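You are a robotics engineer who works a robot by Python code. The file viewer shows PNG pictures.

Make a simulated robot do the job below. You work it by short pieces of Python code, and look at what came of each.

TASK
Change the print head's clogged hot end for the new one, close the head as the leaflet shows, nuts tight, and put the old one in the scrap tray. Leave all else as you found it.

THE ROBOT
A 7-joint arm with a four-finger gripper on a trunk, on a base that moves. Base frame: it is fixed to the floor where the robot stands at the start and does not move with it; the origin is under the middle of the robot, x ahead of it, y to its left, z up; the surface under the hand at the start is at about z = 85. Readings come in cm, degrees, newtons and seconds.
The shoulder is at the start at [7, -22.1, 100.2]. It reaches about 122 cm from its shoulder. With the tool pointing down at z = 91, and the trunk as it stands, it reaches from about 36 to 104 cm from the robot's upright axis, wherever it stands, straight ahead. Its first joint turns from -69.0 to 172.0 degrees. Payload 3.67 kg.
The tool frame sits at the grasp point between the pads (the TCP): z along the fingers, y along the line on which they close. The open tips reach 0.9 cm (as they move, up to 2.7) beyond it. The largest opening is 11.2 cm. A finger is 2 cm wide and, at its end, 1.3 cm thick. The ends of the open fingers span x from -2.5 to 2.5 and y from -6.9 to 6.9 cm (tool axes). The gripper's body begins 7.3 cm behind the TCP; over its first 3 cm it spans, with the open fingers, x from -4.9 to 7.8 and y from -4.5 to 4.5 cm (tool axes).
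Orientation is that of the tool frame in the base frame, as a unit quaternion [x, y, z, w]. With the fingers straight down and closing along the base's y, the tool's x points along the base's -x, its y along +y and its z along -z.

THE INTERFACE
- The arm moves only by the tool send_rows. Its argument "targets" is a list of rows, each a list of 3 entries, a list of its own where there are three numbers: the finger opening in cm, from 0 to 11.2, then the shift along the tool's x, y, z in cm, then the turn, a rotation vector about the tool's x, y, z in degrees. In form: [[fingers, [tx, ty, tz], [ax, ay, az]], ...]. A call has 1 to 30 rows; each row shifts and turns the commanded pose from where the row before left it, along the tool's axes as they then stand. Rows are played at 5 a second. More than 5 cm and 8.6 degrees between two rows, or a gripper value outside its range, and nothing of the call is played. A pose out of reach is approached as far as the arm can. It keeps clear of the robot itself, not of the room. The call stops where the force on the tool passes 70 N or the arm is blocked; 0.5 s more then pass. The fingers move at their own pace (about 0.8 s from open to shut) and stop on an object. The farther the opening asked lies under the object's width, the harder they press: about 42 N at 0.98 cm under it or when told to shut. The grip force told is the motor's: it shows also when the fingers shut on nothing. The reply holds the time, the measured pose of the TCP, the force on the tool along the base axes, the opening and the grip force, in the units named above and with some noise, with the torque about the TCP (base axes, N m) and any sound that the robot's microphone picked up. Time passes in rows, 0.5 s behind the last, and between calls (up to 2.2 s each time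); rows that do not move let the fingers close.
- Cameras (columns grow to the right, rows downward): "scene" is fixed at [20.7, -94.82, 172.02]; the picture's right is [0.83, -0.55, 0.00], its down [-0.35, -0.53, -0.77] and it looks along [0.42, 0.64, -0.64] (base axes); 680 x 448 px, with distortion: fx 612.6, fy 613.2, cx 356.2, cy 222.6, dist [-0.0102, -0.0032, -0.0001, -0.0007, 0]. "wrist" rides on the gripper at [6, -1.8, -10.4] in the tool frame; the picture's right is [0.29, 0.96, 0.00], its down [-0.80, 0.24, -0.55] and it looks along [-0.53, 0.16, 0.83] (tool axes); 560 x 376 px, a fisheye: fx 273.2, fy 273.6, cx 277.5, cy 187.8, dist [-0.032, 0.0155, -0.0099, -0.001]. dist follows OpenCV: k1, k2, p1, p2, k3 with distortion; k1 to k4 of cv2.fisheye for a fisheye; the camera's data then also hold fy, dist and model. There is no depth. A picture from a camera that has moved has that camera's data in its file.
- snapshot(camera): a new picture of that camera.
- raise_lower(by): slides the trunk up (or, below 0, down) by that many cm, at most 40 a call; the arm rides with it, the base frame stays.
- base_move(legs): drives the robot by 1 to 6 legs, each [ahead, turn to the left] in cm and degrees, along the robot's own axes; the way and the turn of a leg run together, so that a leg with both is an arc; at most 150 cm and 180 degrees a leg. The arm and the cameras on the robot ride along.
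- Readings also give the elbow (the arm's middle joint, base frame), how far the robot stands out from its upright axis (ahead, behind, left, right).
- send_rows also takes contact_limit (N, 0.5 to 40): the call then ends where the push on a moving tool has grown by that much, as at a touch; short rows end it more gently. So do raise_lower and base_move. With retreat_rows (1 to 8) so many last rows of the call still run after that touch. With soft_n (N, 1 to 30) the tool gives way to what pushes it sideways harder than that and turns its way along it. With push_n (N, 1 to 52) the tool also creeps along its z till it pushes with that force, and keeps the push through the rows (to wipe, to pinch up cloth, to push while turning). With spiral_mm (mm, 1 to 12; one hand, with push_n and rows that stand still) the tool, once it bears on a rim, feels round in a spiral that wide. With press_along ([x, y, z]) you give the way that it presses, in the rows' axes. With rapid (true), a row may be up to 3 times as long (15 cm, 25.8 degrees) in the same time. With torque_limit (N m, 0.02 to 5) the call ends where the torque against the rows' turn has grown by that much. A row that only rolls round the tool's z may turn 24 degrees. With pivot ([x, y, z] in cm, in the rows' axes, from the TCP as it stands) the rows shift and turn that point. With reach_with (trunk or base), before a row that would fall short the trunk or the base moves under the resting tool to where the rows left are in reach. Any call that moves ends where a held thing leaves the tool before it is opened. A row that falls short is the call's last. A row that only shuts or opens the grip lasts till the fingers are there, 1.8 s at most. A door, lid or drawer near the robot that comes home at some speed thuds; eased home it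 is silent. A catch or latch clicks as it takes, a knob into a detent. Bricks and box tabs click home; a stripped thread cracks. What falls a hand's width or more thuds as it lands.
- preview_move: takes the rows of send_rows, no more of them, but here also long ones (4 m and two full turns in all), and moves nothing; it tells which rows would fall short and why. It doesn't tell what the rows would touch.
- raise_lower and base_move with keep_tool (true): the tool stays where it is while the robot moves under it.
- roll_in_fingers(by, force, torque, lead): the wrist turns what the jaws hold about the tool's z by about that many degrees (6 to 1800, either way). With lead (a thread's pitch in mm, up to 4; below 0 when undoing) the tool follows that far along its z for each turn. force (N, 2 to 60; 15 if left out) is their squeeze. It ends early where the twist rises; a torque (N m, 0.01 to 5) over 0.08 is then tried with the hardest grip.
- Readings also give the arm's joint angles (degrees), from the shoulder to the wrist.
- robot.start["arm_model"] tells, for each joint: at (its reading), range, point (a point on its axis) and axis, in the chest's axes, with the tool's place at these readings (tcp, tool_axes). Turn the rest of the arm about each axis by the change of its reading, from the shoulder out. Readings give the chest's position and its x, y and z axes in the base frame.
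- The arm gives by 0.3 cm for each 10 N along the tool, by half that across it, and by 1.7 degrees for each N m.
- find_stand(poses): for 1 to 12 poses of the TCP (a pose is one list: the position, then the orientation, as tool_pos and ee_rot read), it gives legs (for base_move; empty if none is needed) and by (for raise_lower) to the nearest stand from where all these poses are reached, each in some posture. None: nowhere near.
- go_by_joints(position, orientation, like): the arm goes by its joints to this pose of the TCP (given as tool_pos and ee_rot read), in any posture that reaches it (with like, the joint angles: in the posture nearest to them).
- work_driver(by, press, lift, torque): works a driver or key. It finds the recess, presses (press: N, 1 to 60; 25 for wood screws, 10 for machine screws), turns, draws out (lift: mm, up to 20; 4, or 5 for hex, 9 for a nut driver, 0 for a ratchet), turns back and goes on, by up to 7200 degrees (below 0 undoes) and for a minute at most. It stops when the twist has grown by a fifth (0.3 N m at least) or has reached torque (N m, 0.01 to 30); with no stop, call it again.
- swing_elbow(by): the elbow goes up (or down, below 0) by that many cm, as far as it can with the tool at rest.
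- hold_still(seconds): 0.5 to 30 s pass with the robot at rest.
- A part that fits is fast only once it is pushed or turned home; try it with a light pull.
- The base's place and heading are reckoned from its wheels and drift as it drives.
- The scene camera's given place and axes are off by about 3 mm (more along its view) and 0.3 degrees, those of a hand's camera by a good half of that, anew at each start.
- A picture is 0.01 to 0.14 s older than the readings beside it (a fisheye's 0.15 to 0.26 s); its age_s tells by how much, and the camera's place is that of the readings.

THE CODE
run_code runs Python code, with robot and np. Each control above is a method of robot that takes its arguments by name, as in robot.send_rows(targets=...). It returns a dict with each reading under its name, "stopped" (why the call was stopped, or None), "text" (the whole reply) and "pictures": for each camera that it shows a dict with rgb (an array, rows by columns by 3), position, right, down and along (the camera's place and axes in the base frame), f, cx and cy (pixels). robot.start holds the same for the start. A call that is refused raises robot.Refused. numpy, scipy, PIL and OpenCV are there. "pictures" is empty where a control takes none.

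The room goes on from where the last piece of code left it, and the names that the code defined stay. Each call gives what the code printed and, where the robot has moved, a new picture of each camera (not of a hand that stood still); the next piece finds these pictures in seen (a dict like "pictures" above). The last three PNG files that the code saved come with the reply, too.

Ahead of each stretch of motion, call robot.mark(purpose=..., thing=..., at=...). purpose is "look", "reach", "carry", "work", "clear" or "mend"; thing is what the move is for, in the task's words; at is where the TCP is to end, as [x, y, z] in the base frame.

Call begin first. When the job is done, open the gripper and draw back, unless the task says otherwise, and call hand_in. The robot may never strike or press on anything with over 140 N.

Request:
begin()

```text
The code runs in /workdir/runs/start0.
time_s: 0.0
tool_pos: [57.91, -45.13, 109.37]
ee_rot: [0.001, 1.0, 0.0, 0.0]
ft_force: [0.2, -0.2, 0.1]
ft_torque: [0.01, 0.0, -0.03]
grip_width: 11.21
finger_force: 0.2
joint angles: [169.6, -0.8, -27.9, 109.1, 6.2, -62.2, -30.3]
elbow: [19.63, -23.32, 150.87]
trunk travel left (down, up): [-45.0, 39.0]
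robot x, y, heading: [-0.14, 0.2, -0.1]
stands out: [64.5, 28.0, 30.0, 53.0]
chest position: [0.04, -0.02, 100.23]
chest axes: [[1.0, 0.0, -0.0001], [0.0, 1.0, 0.0004], [0.0001, -0.0004, 1.0]]
at 0 s; pictures: scene, wrist
```

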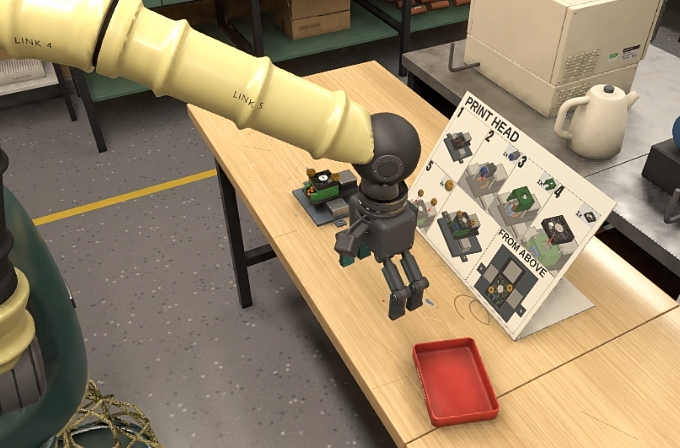

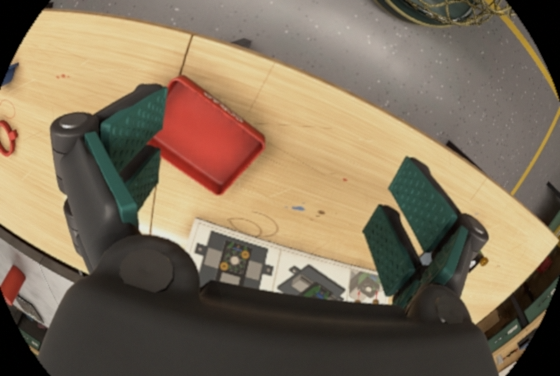

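```python
import numpy as np, cv2
from PIL import Image
print(robot.start.keys())
for k,v in robot.start.items():
    if k not in('pictures',): print(k,v)
for c,p in robot.start['pictures'].items():
    print(c,{k:v for k,v in p.items() if k!='rgb'})
def crop(im,x0,y0,x1,y1,s,name):
    a=im[y0:y1,x0:x1]
    a=cv2.resize(a,None,fx=s,fy=s,interpolation=cv2.INTER_CUBIC)
    Image.fromarray(a).save(name)
sc=robot.start['pictures']['scene']['rgb']
crop(sc,400,80,630,350,4,'a.png')
crop(sc,270,140,400,280,7,'b.png')
crop(robot.start['pictures']['wrist']['rgb'],0,0,560,376,2,'c.png')
```

```text
dict_keys(['stopped', 'text', 'time_s', 'tool_pos', 'ee_rot', 'ft_force', 'ft_torque', 'grip_width', 'finger_force', 'joint angles', 'elbow', 'trunk travel left (down, up)', 'robot x, y, heading', 'stands out', 'chest position', 'chest axes', 'pictures', 'arm_model'])
stopped None
text time_s: 0.0
tool_pos: [57.91, -45.13, 109.37]
ee_rot: [0.001, 1.0, 0.0, 0.0]
ft_force: [0.2, -0.2, 0.1]
ft_torque: [0.01, 0.0, -0.03]
grip_width: 11.21
finger_force: 0.2
joint angles: [169.6, -0.8, -27.9, 109.1, 6.2, -62.2, -30.3]
elbow: [19.63, -23.32, 150.87]
trunk travel left (down, up): [-45.0, 39.0]
robot x, y, heading: [-0.14, 0.2, -0.1]
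stands out: [64.5, 28.0, 30.0, 53.0]
chest position: [0.04, -0.02, 100.23]
chest axes: [[1.0, 0.0, -0.0001], [0.0, 1.0, 0.0004], [0.0001, -0.0004, 1.0]]
time_s 0.0
tool_pos [57.91, -45.13, 109.37]
ee_rot [0.001, 1.0, 0.0, 0.0]
ft_force [0.2, -0.2, 0.1]
ft_torque [0.01, 0.0, -0.03]
grip_width 11.21
finger_force 0.2
joint angles [169.6, -0.8, -27.9, 109.1, 6.2, -62.2, -30.3]
elbow [19.63, -23.32, 150.87]
trunk travel left (down, up) [-45.0, 39.0]
robot x, y, heading [-0.14, 0.2, -0.1]
stands out [64.5, 28.0, 30.0, 53.0]
chest position [0.04, -0.02, 100.23]
chest axes [[1.0, 0.0, -0.0001], [0.0, 1.0, 0.0004], [0.0001, -0.0004, 1.0]]
arm_model {'at': [169.6, -0.76, -27.88, 109.1, 6.24, -62.17, -30.3], 'range': [[-66.0, 170.0], [-23.0, 147.0], [-147.0, 147.0], [2.0, 144.0], [-164.0, 164.0], [-115.0, 115.0], [-172.0, 172.0]], 'point': [[6.99, -13.58, 0.01], [6.99, -22.11, 0.02], [9.8, -21.9, 15.36], [19.55, -23.11, 50.6], [32.95, -30.48, 46.65], [57.87, -45.05, 31.42], [57.87, -45.05, 25.92]], 'axis': [[0.0, -1.0, 0.0004], [0.9836, -0.0001, -0.1805], [0.1804, 0.0137, 0.9835], [0.4579, 0.8838, -0.0963], [0.7635, -0.4464, -0.4666], [-0.5046, -0.8633, 0.0002], [0.0002, -0.0003, -1.0]], 'slides': [False, False, False, False, False, False, False], 'tcp': [57.87, -45.06, 9.27], 'tool_axes': [[-1.0, 0.0001, -0.0002], [0.0001, 1.0, -0.0003], [0.0002, -0.0003, -1.0]]}
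scene {'position': array([ 20.7 , -94.82, 172.02]), 'right': array([ 0.8334, -0.5527,  0.    ]), 'down': array([-0.3546, -0.5346, -0.7671]), 'along': array([ 0.424 ,  0.6393, -0.6415]), 'f': 612.6, 'cx': 356.2, 'cy': 222.6, 'fy': 613.2, 'dist': array([-0.0102, -0.0032, -0.0001, -0.0007,  0.    ]), 'model': 'radial', 'age_s': 0.043}
wrist {'position': array([ 51.9 , -46.96, 119.77]), 'right': array([-0.288 ,  0.9576, -0.0013]), 'down': array([0.7972, 0.2405, 0.5538]), 'along': array([ 0.5306,  0.1585, -0.8327]), 'f': 273.2, 'cx': 277.5, 'cy': 187.8, 'fy': 273.6, 'dist': array([-0.032 ,  0.0155, -0.0099, -0.001 ]), 'model': 'fisheye', 'age_s': 0.179}
at 0 s; pictures: a.png, b.png, c.png
```

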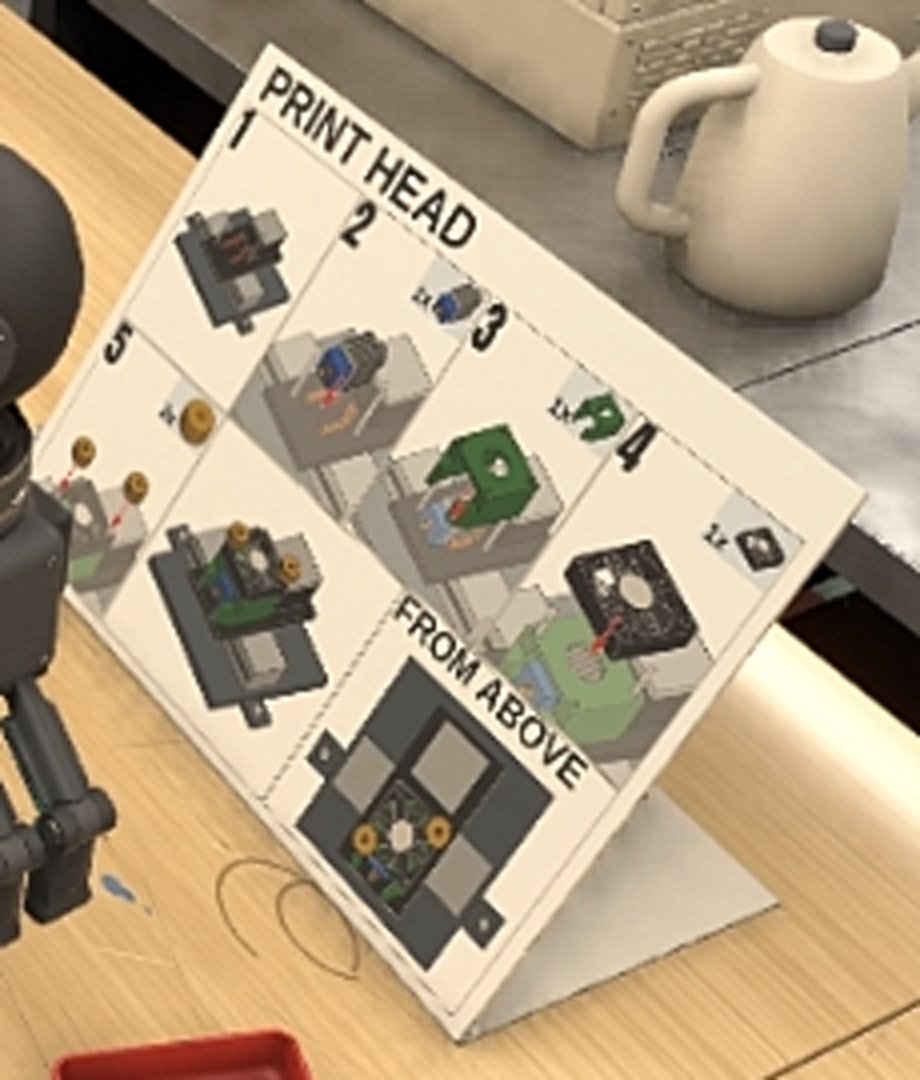

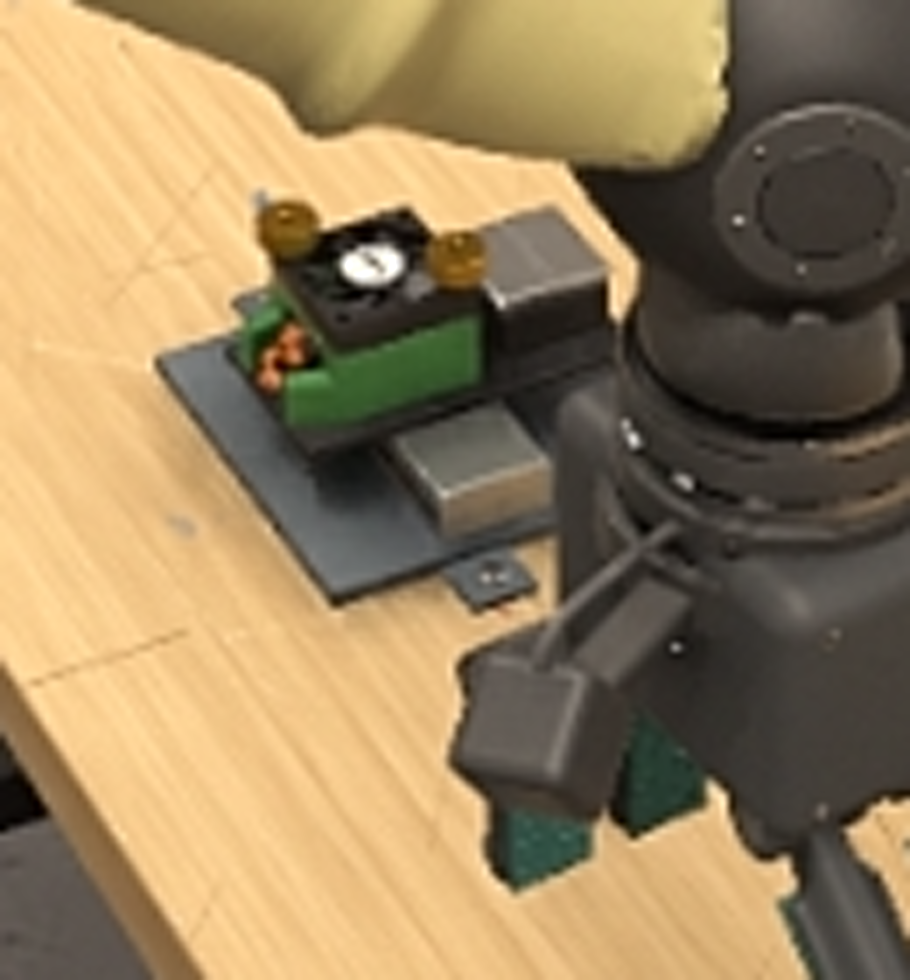

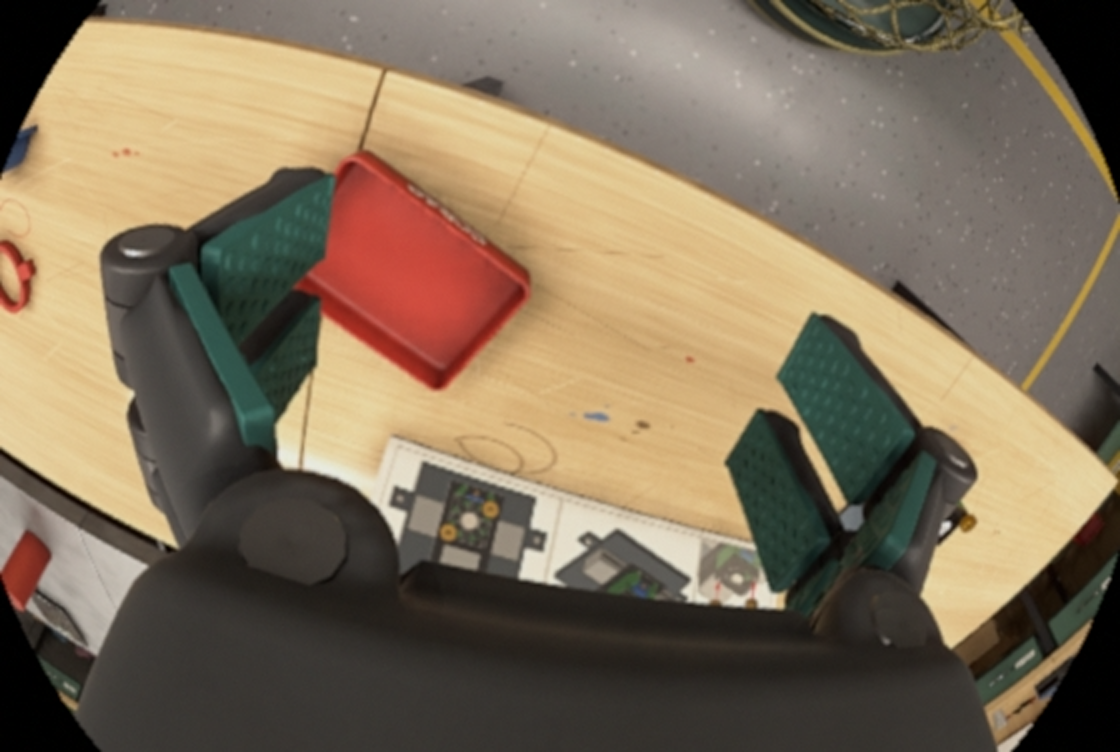

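```python
from scipy.spatial.transform import Rotation as R
def Kof(p): return np.array([[p['f'],0,p['cx']],[0,p['fy'],p['cy']],[0,0,1.]])
def Rof(p):
    M=np.array([p['right'],p['down'],p['along']],float)
    u,s,vt=np.linalg.svd(M); return u@vt
def ray(p,uv):
    uv=np.array(uv,float).reshape(-1,1,2)
    if p['model']=='fisheye': n=cv2.fisheye.undistortPoints(uv,Kof(p),np.array(p['dist'],float))
    else: n=cv2.undistortPoints(uv,Kof(p),np.array(p['dist'],float))
    n=n.reshape(-1,2); d=np.c_[n,np.ones(len(n))]@Rof(p)
    return d/np.linalg.norm(d,axis=1,keepdims=True)
def onz(p,uv,z):
    d=ray(p,uv); o=np.array(p['position']); t=(z-o[2])/d[:,2]
    return o+d*t[:,None]
def proj(p,X):
    X=np.array(X,float).reshape(-1,3); c=(X-np.array(p['position']))@Rof(p).T
    if p['model']=='fisheye':
        r=np.hypot(c[:,0],c[:,1]); th=np.arctan2(r,c[:,2]); k=p['dist']
        td=th*(1+k[0]*th**2+k[1]*th**4+k[2]*th**6+k[3]*th**8)
        s=td/np.maximum(r,1e-9)
        return np.c_[p['f']*c[:,0]*s+p['cx'],p['fy']*c[:,1]*s+p['cy']]
    x=c[:,0]/c[:,2];y=c[:,1]/c[:,2];k1,k2,p1,p2,k3=p['dist'];r2=x*x+y*y
    g=1+k1*r2+k2*r2**2+k3*r2**3
    xd=x*g+2*p1*x*y+p2*(r2+2*x*x); yd=y*g+p1*(r2+2*y*y)+2*p2*x*y
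    return np.c_[p['f']*xd+p['cx'],p['fy']*yd+p['cy']]
def tri(obs):
    A=np.zeros((3,3));b=np.zeros(3)
    for p,uv in obs:
        d=ray(p,uv)[0];M=np.eye(3)-np.outer(d,d);A+=M;b+=M@np.array(p['position'])
    X=np.linalg.solve(A,b)
    return X,[np.round(proj(p,X)[0]-uv,1) for p,uv in obs]
def avg(cam,n=6):
    ps=[robot.snapshot(camera=cam)['pictures'][cam] for i in range(n)]
    p=dict(ps[-1]); p['rgb']=np.mean([q['rgb'].astype(float) for q in ps],0).round().astype(np.uint8)
    p['position']=np.mean([q['position'] for q in ps],0)
    for k in('right','down','along'): p[k]=np.mean([q[k] for q in ps],0)
    return p
S0=avg('scene',8); W0=avg('wrist',4)
src=np.float32([[467,91],[616,204],[515,340],[390,205]])
src=np.float32([[467,91],[616,204],[515,340],[400,207]])
H=cv2.getPerspectiveTransform(src,np.float32([[50,50],[1250,50],[1250,900],[50,900]]))
Image.fromarray(cv2.warpPerspective(S0['rgb'],H,(1300,950),flags=cv2.INTER_LANCZOS4)).save('a.png')
for n,uv in dict(plate1=(292.3,191),plate2=(318,226),tray1=(413,346),tray2=(473,338),tray3=(499,410),tray4=(434,425),tab1=(374,61),tab2=(188,108),lf=(515,340)).items(): print(n,onz(S0,uv,85).round(1))
print(onz(S0,(323,177),91))
print(tri([(S0,(473,338)),(W0,(220,193))]))
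print(tri([(S0,(515,340)),(W0,(196,218))]))
print(robot.snapshot(camera='scene')['text'])
```

```text
plate1 [[72.1  9.9 85. ]]
plate2 [[70.6 -4.4 85. ]]
tray1 [[ 67.7 -42.3  85. ]]
tray2 [[ 77.9 -46.9  85. ]]
tray3 [[ 71.4 -60.4  85. ]]
tray4 [[ 60.8 -56.7  85. ]]
tab1 [[128.   56.6  85. ]]
tab2 [[66.4 60.9 85. ]]
lf [[ 83.9 -51.4  85. ]]
[[76.86916446  3.46419309 91.        ]]
(array([ 75.71182434, -48.56407798,  87.90412389]), [array([-0.7,  0.9]), array([-0.2,  1.4])])
(array([ 83.26054577, -51.84368654,  85.85251767]), [array([ 0. , -0.1]), array([ 0. , -0.1])])
taken
at 0 s; pictures: a.png
```

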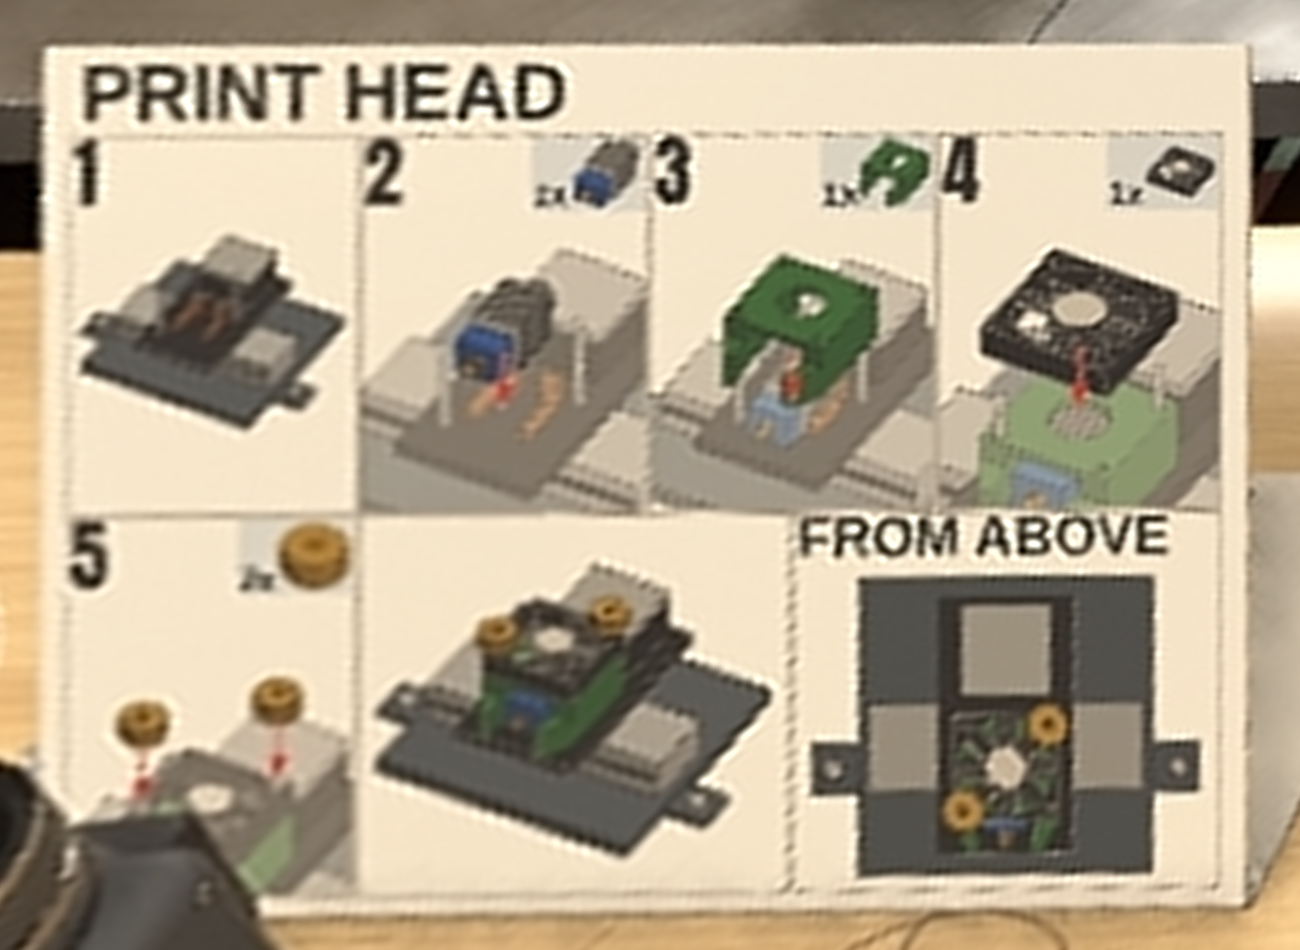

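```python
R0=R.from_matrix(np.diag([-1.,1,-1]))
def Ry(yaw): return R.from_euler('z',yaw,degrees=True)*R0
last=robot.start
def upd(r):
    global last
    last=r; return r
def cur(): return np.array(last['tool_pos'],float), R.from_quat(last['ee_rot'])
def yaw_of(Rt):
    m=Rt.as_matrix(); return np.degrees(np.arctan2(-m[0,1],m[1,1]))
def brief(r,tag=''):
    Rt=R.from_quat(r['ee_rot']); z=Rt.as_matrix()[:,2]
    print(tag,'t',r['time_s'],'pos',r['tool_pos'],'yaw %.1f'%yaw_of(Rt),'tilt',np.degrees(z[:2]).round(1),'F',r['ft_force'],'T',r['ft_torque'],'w',r['grip_width'],'gf',r['finger_force'],'stop',r['stopped'])
def rows_from(poses,grips,p0=None,R0_=None):
    p,Rc=cur()
    if p0 is not None: p=np.array(p0,float)
    if R0_ is not None: Rc=R0_
    rows=[]
    for (q,Rq),g in zip(poses,grips):
        t=Rc.inv().apply(np.array(q)-p); a=np.degrees((Rc.inv()*Rq).as_rotvec())
        rows.append([float(g),[float(x) for x in t],[float(x) for x in a]]); p=np.array(q,float);Rc=Rq
    return rows
def path(way,Rend,g0,g1,step=4.0,astep=7.0,ease=True,gspan=(0,1),rspan=(0,1),blend=0.0,nmin=1):
    """poses along a polyline (corners rounded) from the present pose"""
    p,Rc=cur(); pts=[p]+[np.array(w,float) for w in way]
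    dense=[pts[0]]
    for i in range(1,len(pts)-1):
        a,b,c=pts[i-1],pts[i],pts[i+1]
        r=min(blend,np.linalg.norm(b-a)/2,np.linalg.norm(c-b)/2)
        s=b+(a-b)/np.linalg.norm(a-b)*r; e=b+(c-b)/np.linalg.norm(c-b)*r
        for t in np.linspace(0,1,12): dense.append((1-t)**2*s+2*t*(1-t)*b+t*t*e)
    dense.append(pts[-1]); dense=np.array(dense)
    L=np.r_[0,np.cumsum(np.linalg.norm(np.diff(dense,axis=0),axis=1))]+np.arange(len(dense))*1e-9
    rv=(Rc.inv()*Rend).as_rotvec(); ang=np.degrees(np.linalg.norm(rv))
    k=1.3 if ease else 1
    n=int(max(nmin,np.ceil(k*L[-1]/step),np.ceil(k*ang/astep/(rspan[1]-rspan[0]))))
    u=np.arange(1,n+1)/n
    if ease: u=0.5*u+0.5*(3*u**2-2*u**3)
    poses=[];gr=[]
    for s in u:
        q=np.array([np.interp(s*L[-1],L,dense[:,j]) for j in range(3)])
        fr=np.clip((s-rspan[0])/(rspan[1]-rspan[0]),0,1); fg=np.clip((s-gspan[0])/(gspan[1]-gspan[0]),0,1)
        poses.append((q,Rc*R.from_rotvec(rv*fr))); gr.append(g1 if fg>0 and gspan[0]>0 else (g0+(g1-g0)*fg))
    return poses,gr
G=11.2
def go(way,yaw=None,g=None,Rend=None,hold=0,show=True,kw={},**k):
    global G
    if np.ndim(way[0])==0: way=[way]
    if Rend is None: Rend=Ry(yaw)
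    if g is None: g=G
    poses,gr=path(way,Rend,g,g,**k)
    if 'gspan' in k:
        n=len(gr); gr=[G if (i+1)/n<=k['gspan'][0] else g for i in range(n)]
    rows=rows_from(poses,gr)+[[g,[0,0,0],[0,0,0]]]*hold
    while rows:
        r=upd(robot.send_rows(targets=rows[:30],**kw)); rows=rows[30:]
        if r['stopped']: break
    G=g
    if show: brief(r)
    if 'sound' in r['text'] or r['stopped']: print(r['text'])
    return r
robot.mark(purpose='reach',thing='print head nut',at=[69,-6,106])
r=go([69,-6,106],yaw=-6)
print(r['text'])
S1=avg('scene',6);W1=avg('wrist',6)
crop(W1['rgb'],0,0,560,376,2,'a.png')
```

```text
t 3.3 pos [68.78, -6.06, 106.06] yaw -5.6 tilt [ 0.1 -0.1] F [0.9, 0.5, 0.7] T [-0.03, 0.0, 0.03] w 11.21 gf 0.1 stop None
time_s: 3.3
tool_pos: [68.78, -6.06, 106.06]
ee_rot: [0.049, 0.999, -0.001, 0.001]
ft_force: [0.9, 0.5, 0.7]
ft_torque: [-0.03, 0.0, 0.03]
grip_width: 11.21
finger_force: 0.1
joint angles: [163.0, -9.8, 9.4, 100.5, 7.3, -61.1, 14.0]
elbow: [25.31, -12.52, 148.07]
joints allow a turn about the tool's z of: [20.0, -240.0]
trunk travel left (down, up): [-45.0, 39.0]
robot x, y, heading: [-0.14, 0.2, -0.1]
stands out: [74.3, 28.0, 30.0, 30.0]
chest position: [0.02, 0.02, 100.25]
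chest axes: [[1.0, -0.0001, 0.0001], [0.0001, 1.0, 0.0], [-0.0001, 0.0, 1.0]]
at 3 s; pictures: scene, wrist, a.png
```

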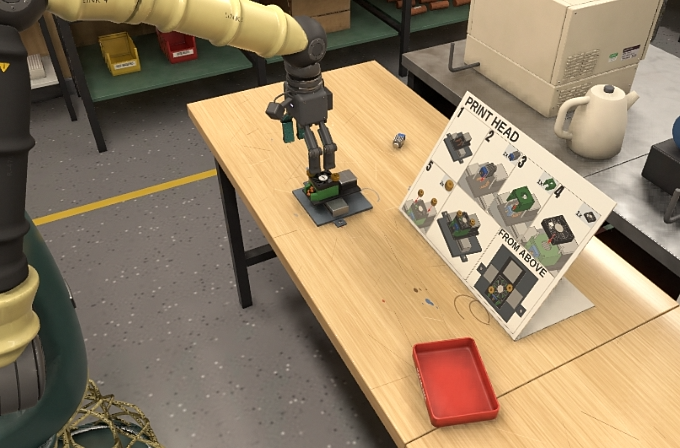

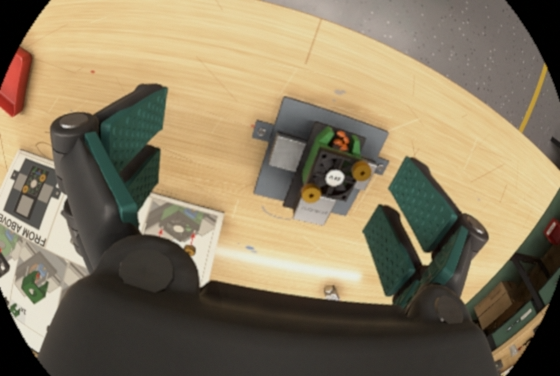

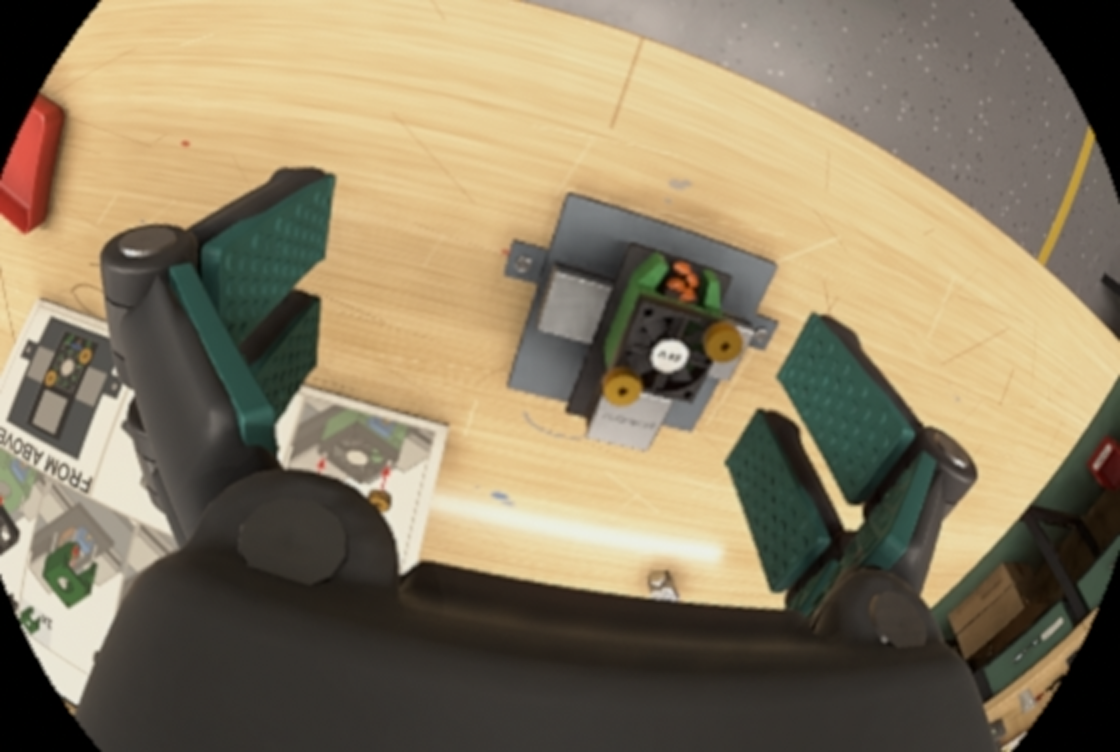

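```python
def zoom(p,x0,y0,x1,y1,s,name,marks=None,grid=10,gamma=1.0,polys=None):
    im=p['rgb'] if isinstance(p,dict) else p
    M=np.float32([[s,0,(-x0+0.5)*s-0.5],[0,s,(-y0+0.5)*s-0.5]])
    a=cv2.warpAffine(im,M,(int((x1-x0)*s),int((y1-y0)*s)),flags=cv2.INTER_LANCZOS4)
    if gamma!=1: a=(255*(a/255.)**gamma).astype(np.uint8)
    a=np.ascontiguousarray(a)
    f=lambda u,v:(int(round((u-x0+.5)*s-.5)),int(round((v-y0+.5)*s-.5)))
    if grid:
        for u in range(int(np.ceil(x0/grid)*grid),x1,grid):
            X=f(u,0)[0]; cv2.line(a,(X,0),(X,8),(255,0,255),1); cv2.putText(a,str(u),(X-12,20),0,0.4,(255,0,255),1)
        for v in range(int(np.ceil(y0/grid)*grid),y1,grid):
            Y=f(0,v)[1]; cv2.line(a,(0,Y),(8,Y),(255,0,255),1); cv2.putText(a,str(v),(10,Y+4),0,0.4,(255,0,255),1)
    if marks is not None:
        for u,v in np.reshape(marks,(-1,2)): cv2.drawMarker(a,f(u,v),(0,255,255),cv2.MARKER_CROSS,10,1)
    if polys is not None:
        for P in polys: cv2.polylines(a,[np.array([f(u,v) for u,v in P])],True,(0,255,255),1)
    Image.fromarray(a).save(name)
zoom(W1,245,85,405,235,7,'a.png',gamma=0.75)
zoom(S1,285,155,385,235,11,'b.png',gamma=0.75)
zoom(S1,380,120,420,160,18,'c.png')
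print(onz(S1,(399,141),86))
print(robot.preview_move(targets=[[11.2,[0,0,0],[0,0,90]]])['text'])
```

```text
[[105.13181482  12.31839761  86.        ]]
every row is in reach
at 3 s; pictures: scene, wrist, a.png, b.png, c.png
```

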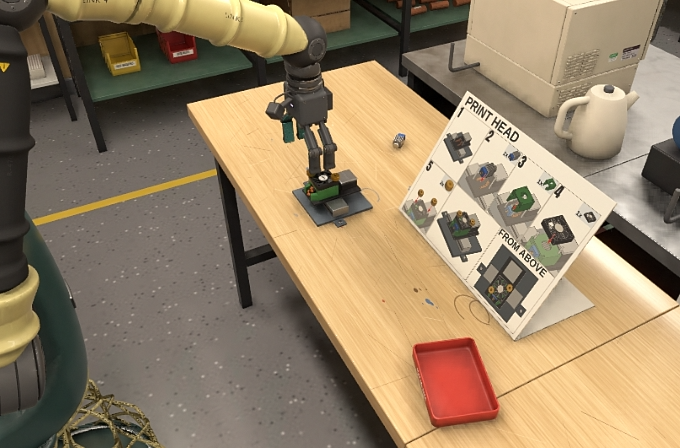

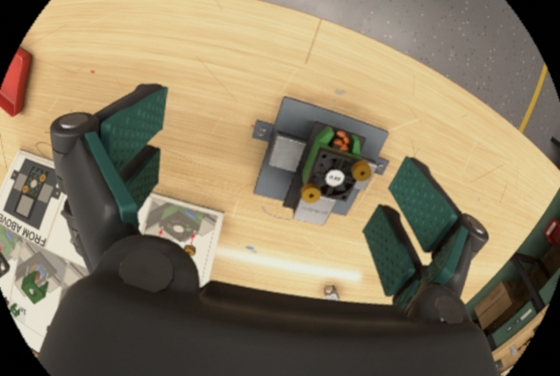

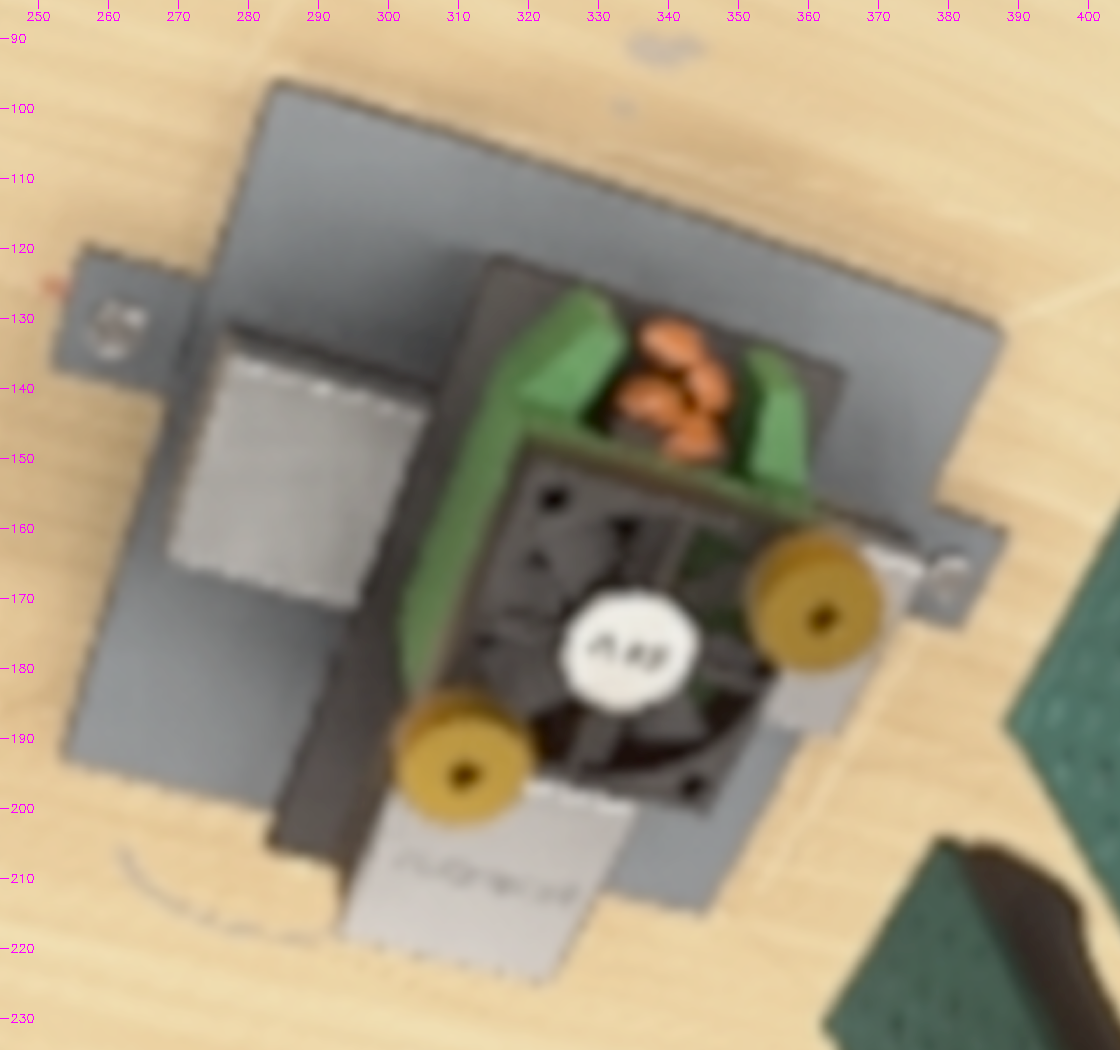

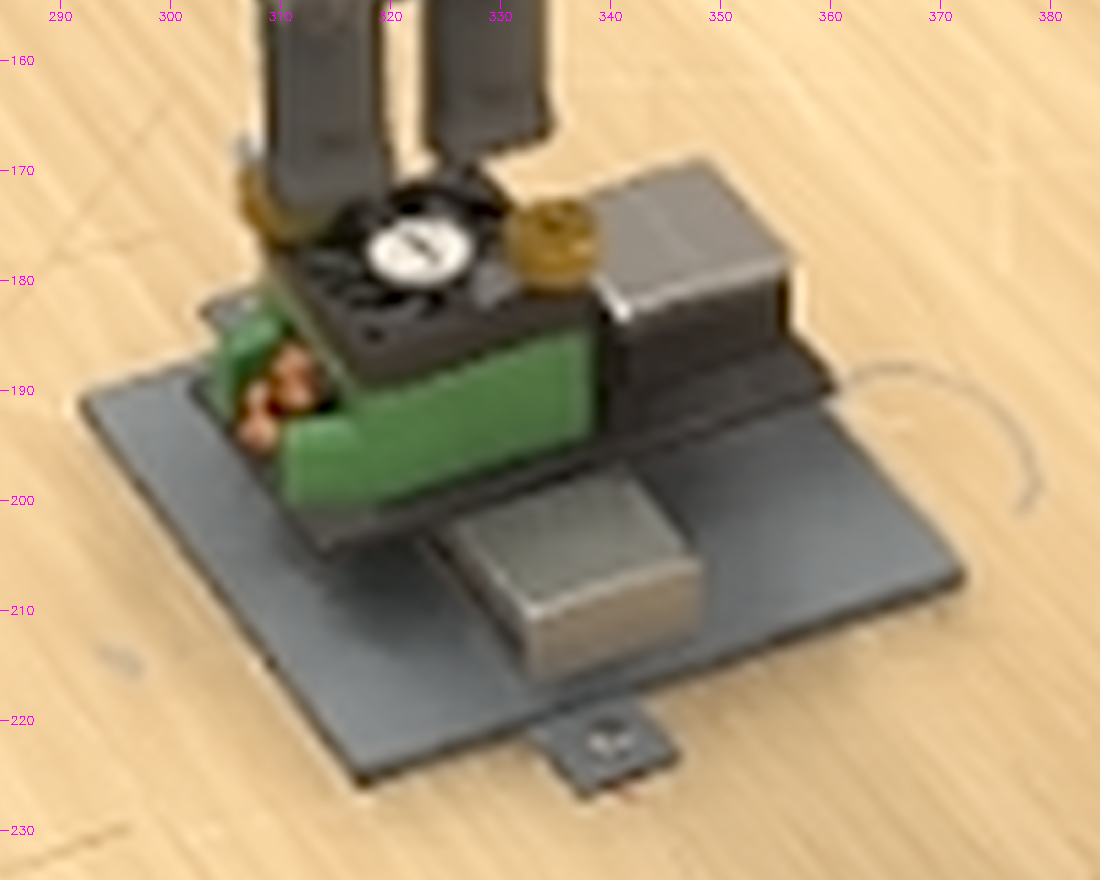

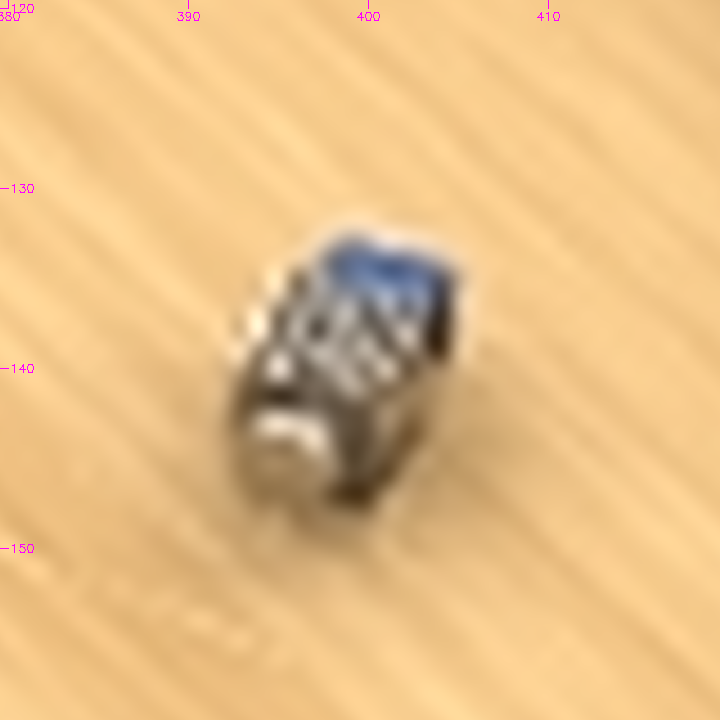

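```python
F={'nutR':((335.6,173.7),(310.9,195.2)),'hub':((322.7,177.3),(334.5,177.4)),'plFR':((317.5,224.8),(283.5,96.8)),'plFL':((291.5,190.8),(387.8,132.5)),'plRR':((372.3,206.3),(253.3,193.2)),
'scrR':((340,221.8),(261.2,131.8)),'fanholeFR':((318.4,184.8),(323.7,155.7)),'carFR':((314,203.5),(314.5,121.8)),'carRR':((360.3,189),(282.5,205.5)),'motRR':((356.3,177.7),(293,218.3)),'motRL':((348.5,169),(323,225)),
'railFR':((332.5,210),(277,135.5)),'railRR':((348,205.5),(268.5,164))}
for k,(a,b) in F.items():
    X,e=tri([(S1,a),(W1,b)]); print(k,X.round(2),e)
X,e=tri([(S0,(311.2,170.6)),(W1,(361.9,172.9))]); print('nutF',X.round(2),e)
X,e=tri([(S1,(395.5,144)),(W1,(329.5,289))]); print('new',X.round(2),e)
def Q(yaw): return [float(x) for x in Ry(yaw).as_quat()]
for yw in (-6,30,-150,-140):
    print(yw,robot.find_stand(poses=[[[105,12.3,86.5],Q(yw)],[[105,12.3,95],Q(yw)]]))
zoom(S0,285,155,385,235,11,'b.png',gamma=0.75)
```

```text
nutR [77.34 -1.06 94.27] [array([-0.5,  0.5]), array([-0.3,  1.5])]
hub [75.47  1.15 92.86] [array([ 0., -0.]), array([ 0. , -0.1])]
plFR [70.08 -5.16 86.1 ] [array([ 0.1, -0. ]), array([ 0.1, -0.2])]
plFL [71.26  8.4  86.37] [array([ 0.5, -0.1]), array([ 0.6, -0.7])]
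plRR [83.66 -6.52 86.21] [array([ 0.1, -0.1]), array([ 0.1, -0.3])]
scrR [74.81 -6.89 85.99] [array([ 0.2, -0.1]), array([ 0.2, -0.5])]
fanholeFR [73.33 -0.62 92.78] [array([ 0.1, -0.1]), array([ 0.1, -0.3])]
carFR [71.38 -1.62 89.08] [array([-0.1,  0. ]), array([-0.1,  0.2])]
carRR [82.91 -2.7  88.97] [array([ 0., -0.]), array([ 0., -0.])]
motRR [82.61 -1.53 91.53] [array([ 0. , -0.1]), array([ 0. , -0.1])]
motRL [83.05  2.36 91.47] [array([ 0., -0.]), array([ 0. , -0.1])]
railFR [73.97 -5.15 88.48] [array([-0.,  0.]), array([-0.,  0.])]
railRR [77.82 -5.42 88.22] [array([-0.,  0.]), array([-0.,  0.])]
nutF [73.82  3.31 94.02] [array([-0.1,  0.1]), array([-0.1,  0.3])]
new [102.61  10.53  86.78] [array([-0.1,  0.5]), array([0.1, 0.6])]
Traceback (most recent call last):
  File "code5", line 11, in <module>
    print(yw,robot.find_stand(poses=[[[105,12.3,86.5],Q(yw)],[[105,12.3,95],Q(yw)]]))
             ~~~~~~~~~~~~~~~~^^^^^^^^^^^^^^^^^^^^^^^^^^^^^^^^^^^^^^^^^^^^^^^^^^^^^^^
Refused: a pose must be a list of 7 entries
at 3 s; pictures: none, as the robot has not moved
```

```python
def P7(p,yaw): return [float(x) for x in p]+Q(yaw)
for yw in (-6,30,-150,-140,-120):
    print(yw,robot.find_stand(poses=[P7([104,11.5,88.8],yw),P7([104,11.5,97],yw)])['text'])
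print(robot.preview_move(targets=[[11.2,[0,0,0],[0,0,20]]]*9)['text'])
print(robot.preview_move(targets=[[11.2,[0,0,0],[0,0,-20]]]*12)['text'])
robot.mark(purpose='reach',thing='front nut',at=[73.8,3.3,99.5])
r=go([73.8,3.3,99.5],yaw=-6,g=3.2,hold=2)
print(r['text'])
S2=avg('scene',6);W2=avg('wrist',6)
zoom(W2,170,90,400,300,5,'a.png',gamma=0.75,grid=20)
zoom(S2,270,110,385,235,8,'b.png',gamma=0.75)
```

```text
-6 legs: [[0.0, 33.7], [27.04, 0.0], [0.0, -33.7]]
by: 0.0
30 legs: [[0.0, 33.7], [27.04, 0.0], [0.0, -33.7]]
by: 0.0
-150 legs: [[0.0, 33.7], [27.04, 0.0], [0.0, -33.7]]
by: 0.0
-140 legs: [[0.0, 33.7], [27.04, 0.0], [0.0, -33.7]]
by: 0.0
-120 legs: [[0.0, 33.7], [27.04, 0.0], [0.0, -33.7]]
by: 0.0
would fall short: row 9 (row 9: the arm would meet the robot's body; short by 0.0 cm and 15.0 degrees; another posture of the arm reaches the last pose; with reach_with the robot looks for a place from which the rows are in reach)
every row is in reach
 t 5.1 pos [73.97, 3.4, 99.46] yaw -6.1 tilt [0.1 0.1] F [-0.8, -0.7, 0.7] T [-0.01, 0.03, 0.0] w 3.14 gf 0.1 stop None
time_s: 5.1
tool_pos: [73.97, 3.4, 99.46]
ee_rot: [0.053, 0.999, 0.001, 0.001]
ft_force: [-0.8, -0.7, 0.7]
mean force: [0.31, 0.03, -0.28]
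ft_torque: [-0.01, 0.03, 0.0]
grip_width: 3.14
finger_force: 0.1
joint angles: [152.4, -10.7, 17.8, 92.2, 1.0, -58.2, 26.2]
elbow: [33.6, -11.36, 143.61]
joints allow a turn about the tool's z of: [10.0, -240.0]
trunk travel left (down, up): [-45.0, 39.0]
robot x, y, heading: [-0.14, 0.2, -0.1]
stands out: [80.2, 28.0, 30.0, 30.0]
chest position: [0.05, 0.02, 100.15]
chest axes: [[1.0, 0.0001, -0.0003], [-0.0001, 1.0, 0.0004], [0.0003, -0.0004, 1.0]]
at 5 s; pictures: scene, wrist, a.png, b.png
```

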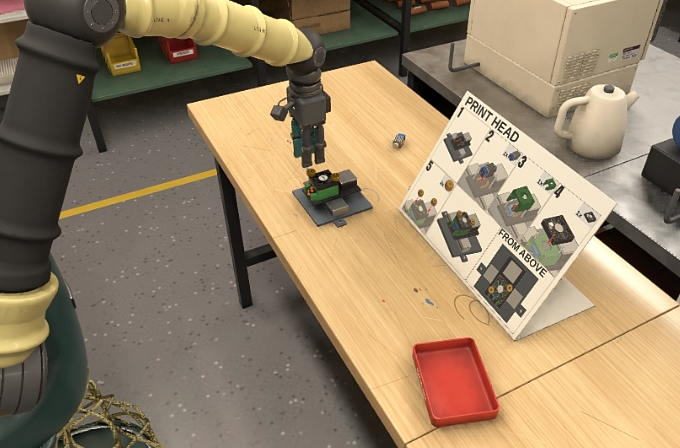

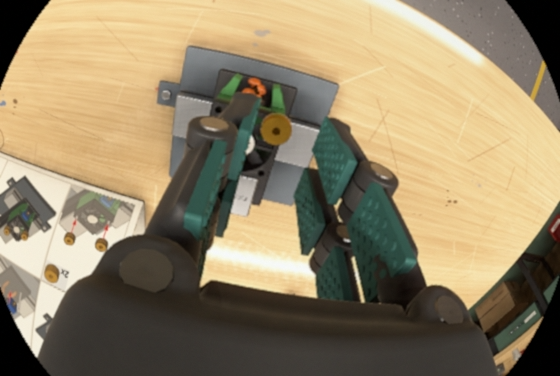

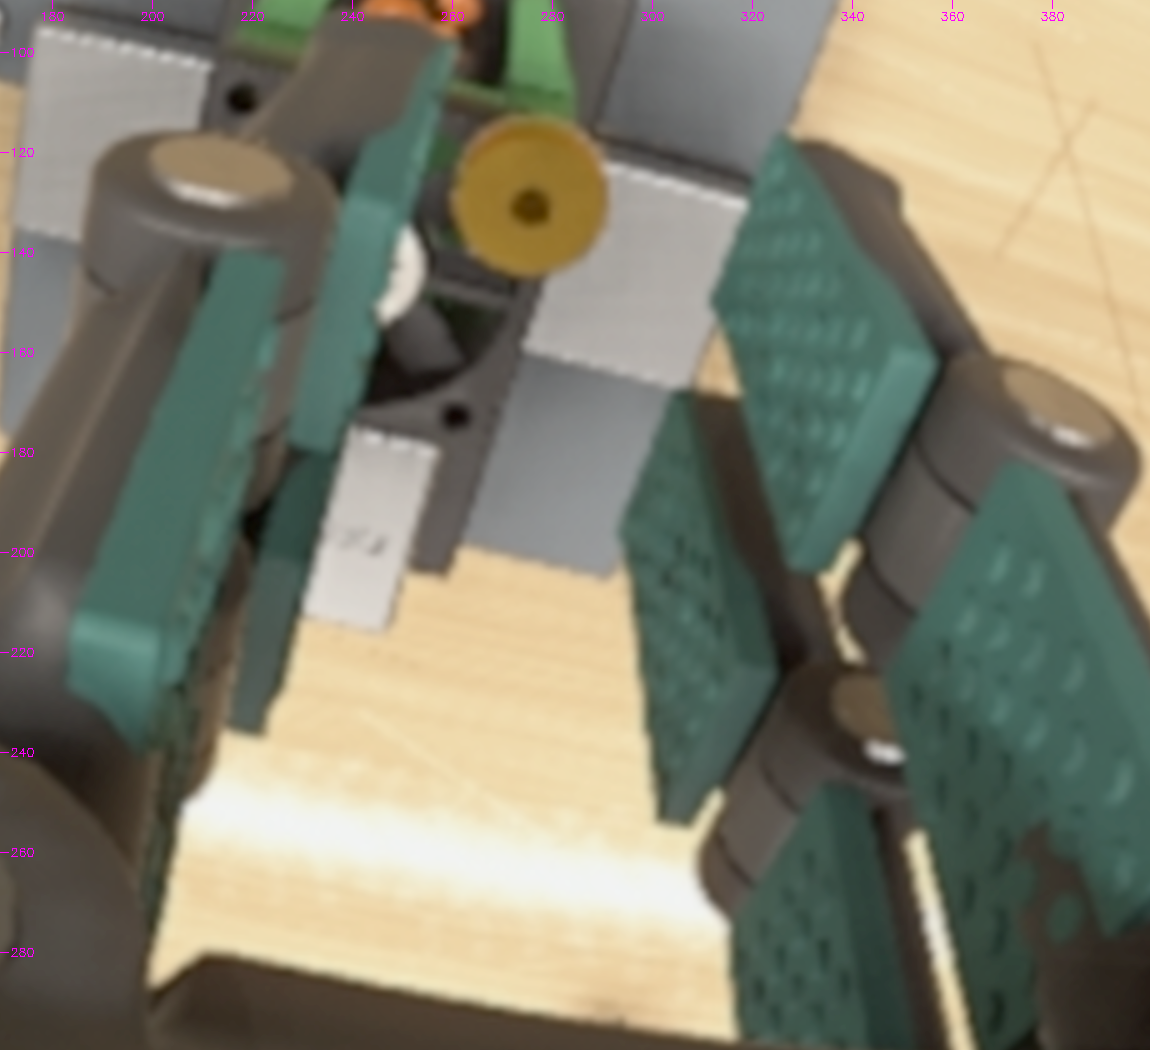

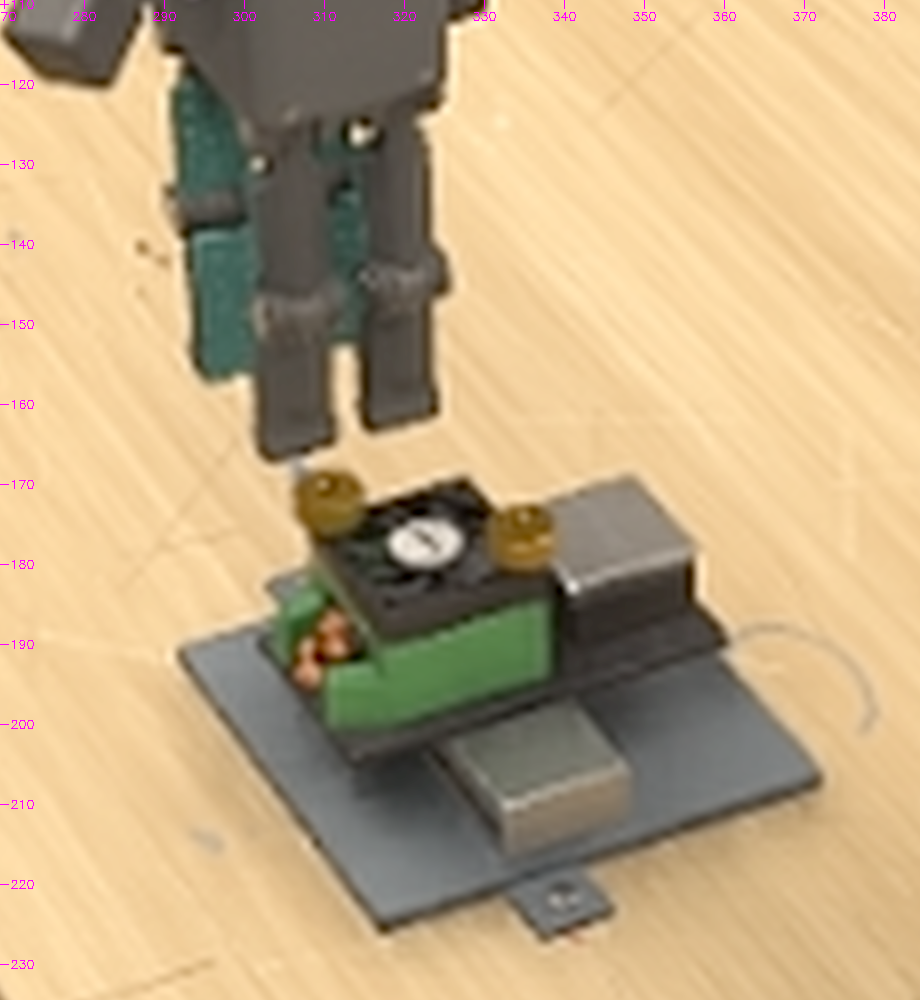

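```python
def toolcam(p,r):
    P=np.array(r['tool_pos']);Rt=R.from_quat(r['ee_rot']);q=dict(p)
    q['position']=Rt.inv().apply(np.array(p['position'])-P)
    for k in('right','down','along'): q[k]=Rt.inv().apply(p[k])
    return q
T2=toolcam(W2,last); print(T2['position'],T2['right'],T2['down'],T2['along'])
def ony(p,uv,y,ax=1):
    d=ray(p,uv);o=np.array(p['position']);return o+d*((y-o[ax])/d[:,ax])[:,None]
print(ony(T2,[(325.5,116.5),(311.5,149.5),(304,168),(293,195.5)],1.57).round(2))
for uv,x in zip([(325.5,116.5),(311.5,149.5),(304,168),(293,195.5),(261,97.5)],[2.5,.5,-.5,-2.5,2.5]): print(ony(T2,uv,x,0).round(2))
T1=toolcam(W0,robot.start)
for uv,x in zip([(408,157.5),(389,188),(380,205),(363,231),(167,88),(163,131)],[2.5,.5,-.5,-2.5,2.5,.5]): print('open',ony(T1,uv,x,0).round(2))
F2={'nutF':((361.9,172.9),(275.7,130.8),(311.2,170.6)),'holeFR':((323.7,155.7),(217.6,109.4),(318.4,184.8)),'holeRL':((343.5,197),(260.6,172.8),None)}
for k,(a,b,c) in F2.items():
    print(k,*tri([(W1,a),(W2,b)]))
    if c: print('   ',*tri([(W1,a),(W2,b),(S2,c)]))
zoom(W2,140,30,360,150,5,'a.png',gamma=0.75,grid=20)
print([robot.snapshot(camera='wrist')['pictures']['wrist']['position'].round(2) for i in range(5)])
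```

```text
[  5.99946268  -1.91625236 -10.21541113] [2.90383025e-01 9.56946784e-01 7.62826585e-04] [-0.79699772  0.242337   -0.55318605] [-0.52948785  0.16004906  0.83304078]
[[ 2.62  1.57  2.52]
 [ 0.62  1.57  2.69]
 [-0.56  1.57  2.7 ]
 [-2.44  1.57  2.67]]
[[2.5  1.69 2.96]]
[[0.5  1.65 2.98]]
[[-0.5   1.54  2.59]]
[[-2.5   1.6   2.76]]
[[ 2.5  -1.71  2.88]]
open [[2.5  6.03 0.82]]
open [[0.5  5.99 0.93]]
open [[-0.5   5.87  0.66]]
open [[-2.5   5.86  0.72]]
open [[ 2.5  -5.76  0.67]]
open [[ 0.5  -5.63  0.52]]
nutF [73.75457229  3.18709649 94.25393915] [array([-0.4,  0.8]), array([ 0.6, -1.3])]
    [73.80797723  3.21610617 94.11736834] [array([-0.7,  0.6]), array([ 0.9, -1.2]), array([ 0. , -0.1])]
holeFR [73.4064598  -0.67727613 92.92938972] [array([-0.5,  1. ]), array([ 0.7, -1.5])]
    [73.38270778 -0.66595823 92.8437053 ] [array([-0.4,  0.4]), array([ 1.1, -2.2]), array([ 0.4, -0.3])]
holeRL [77.55721426  2.79114413 93.09821931] [array([-0.1,  0.4]), array([ 0.2, -0.7])]
[array([ 67.78,   2.11, 109.66]), array([ 67.78,   2.11, 109.66]), array([ 67.78,   2.11, 109.66]), array([ 67.78,   2.11, 109.66]), array([ 67.78,   2.11, 109.66])]
at 5 s; pictures: a.png
```

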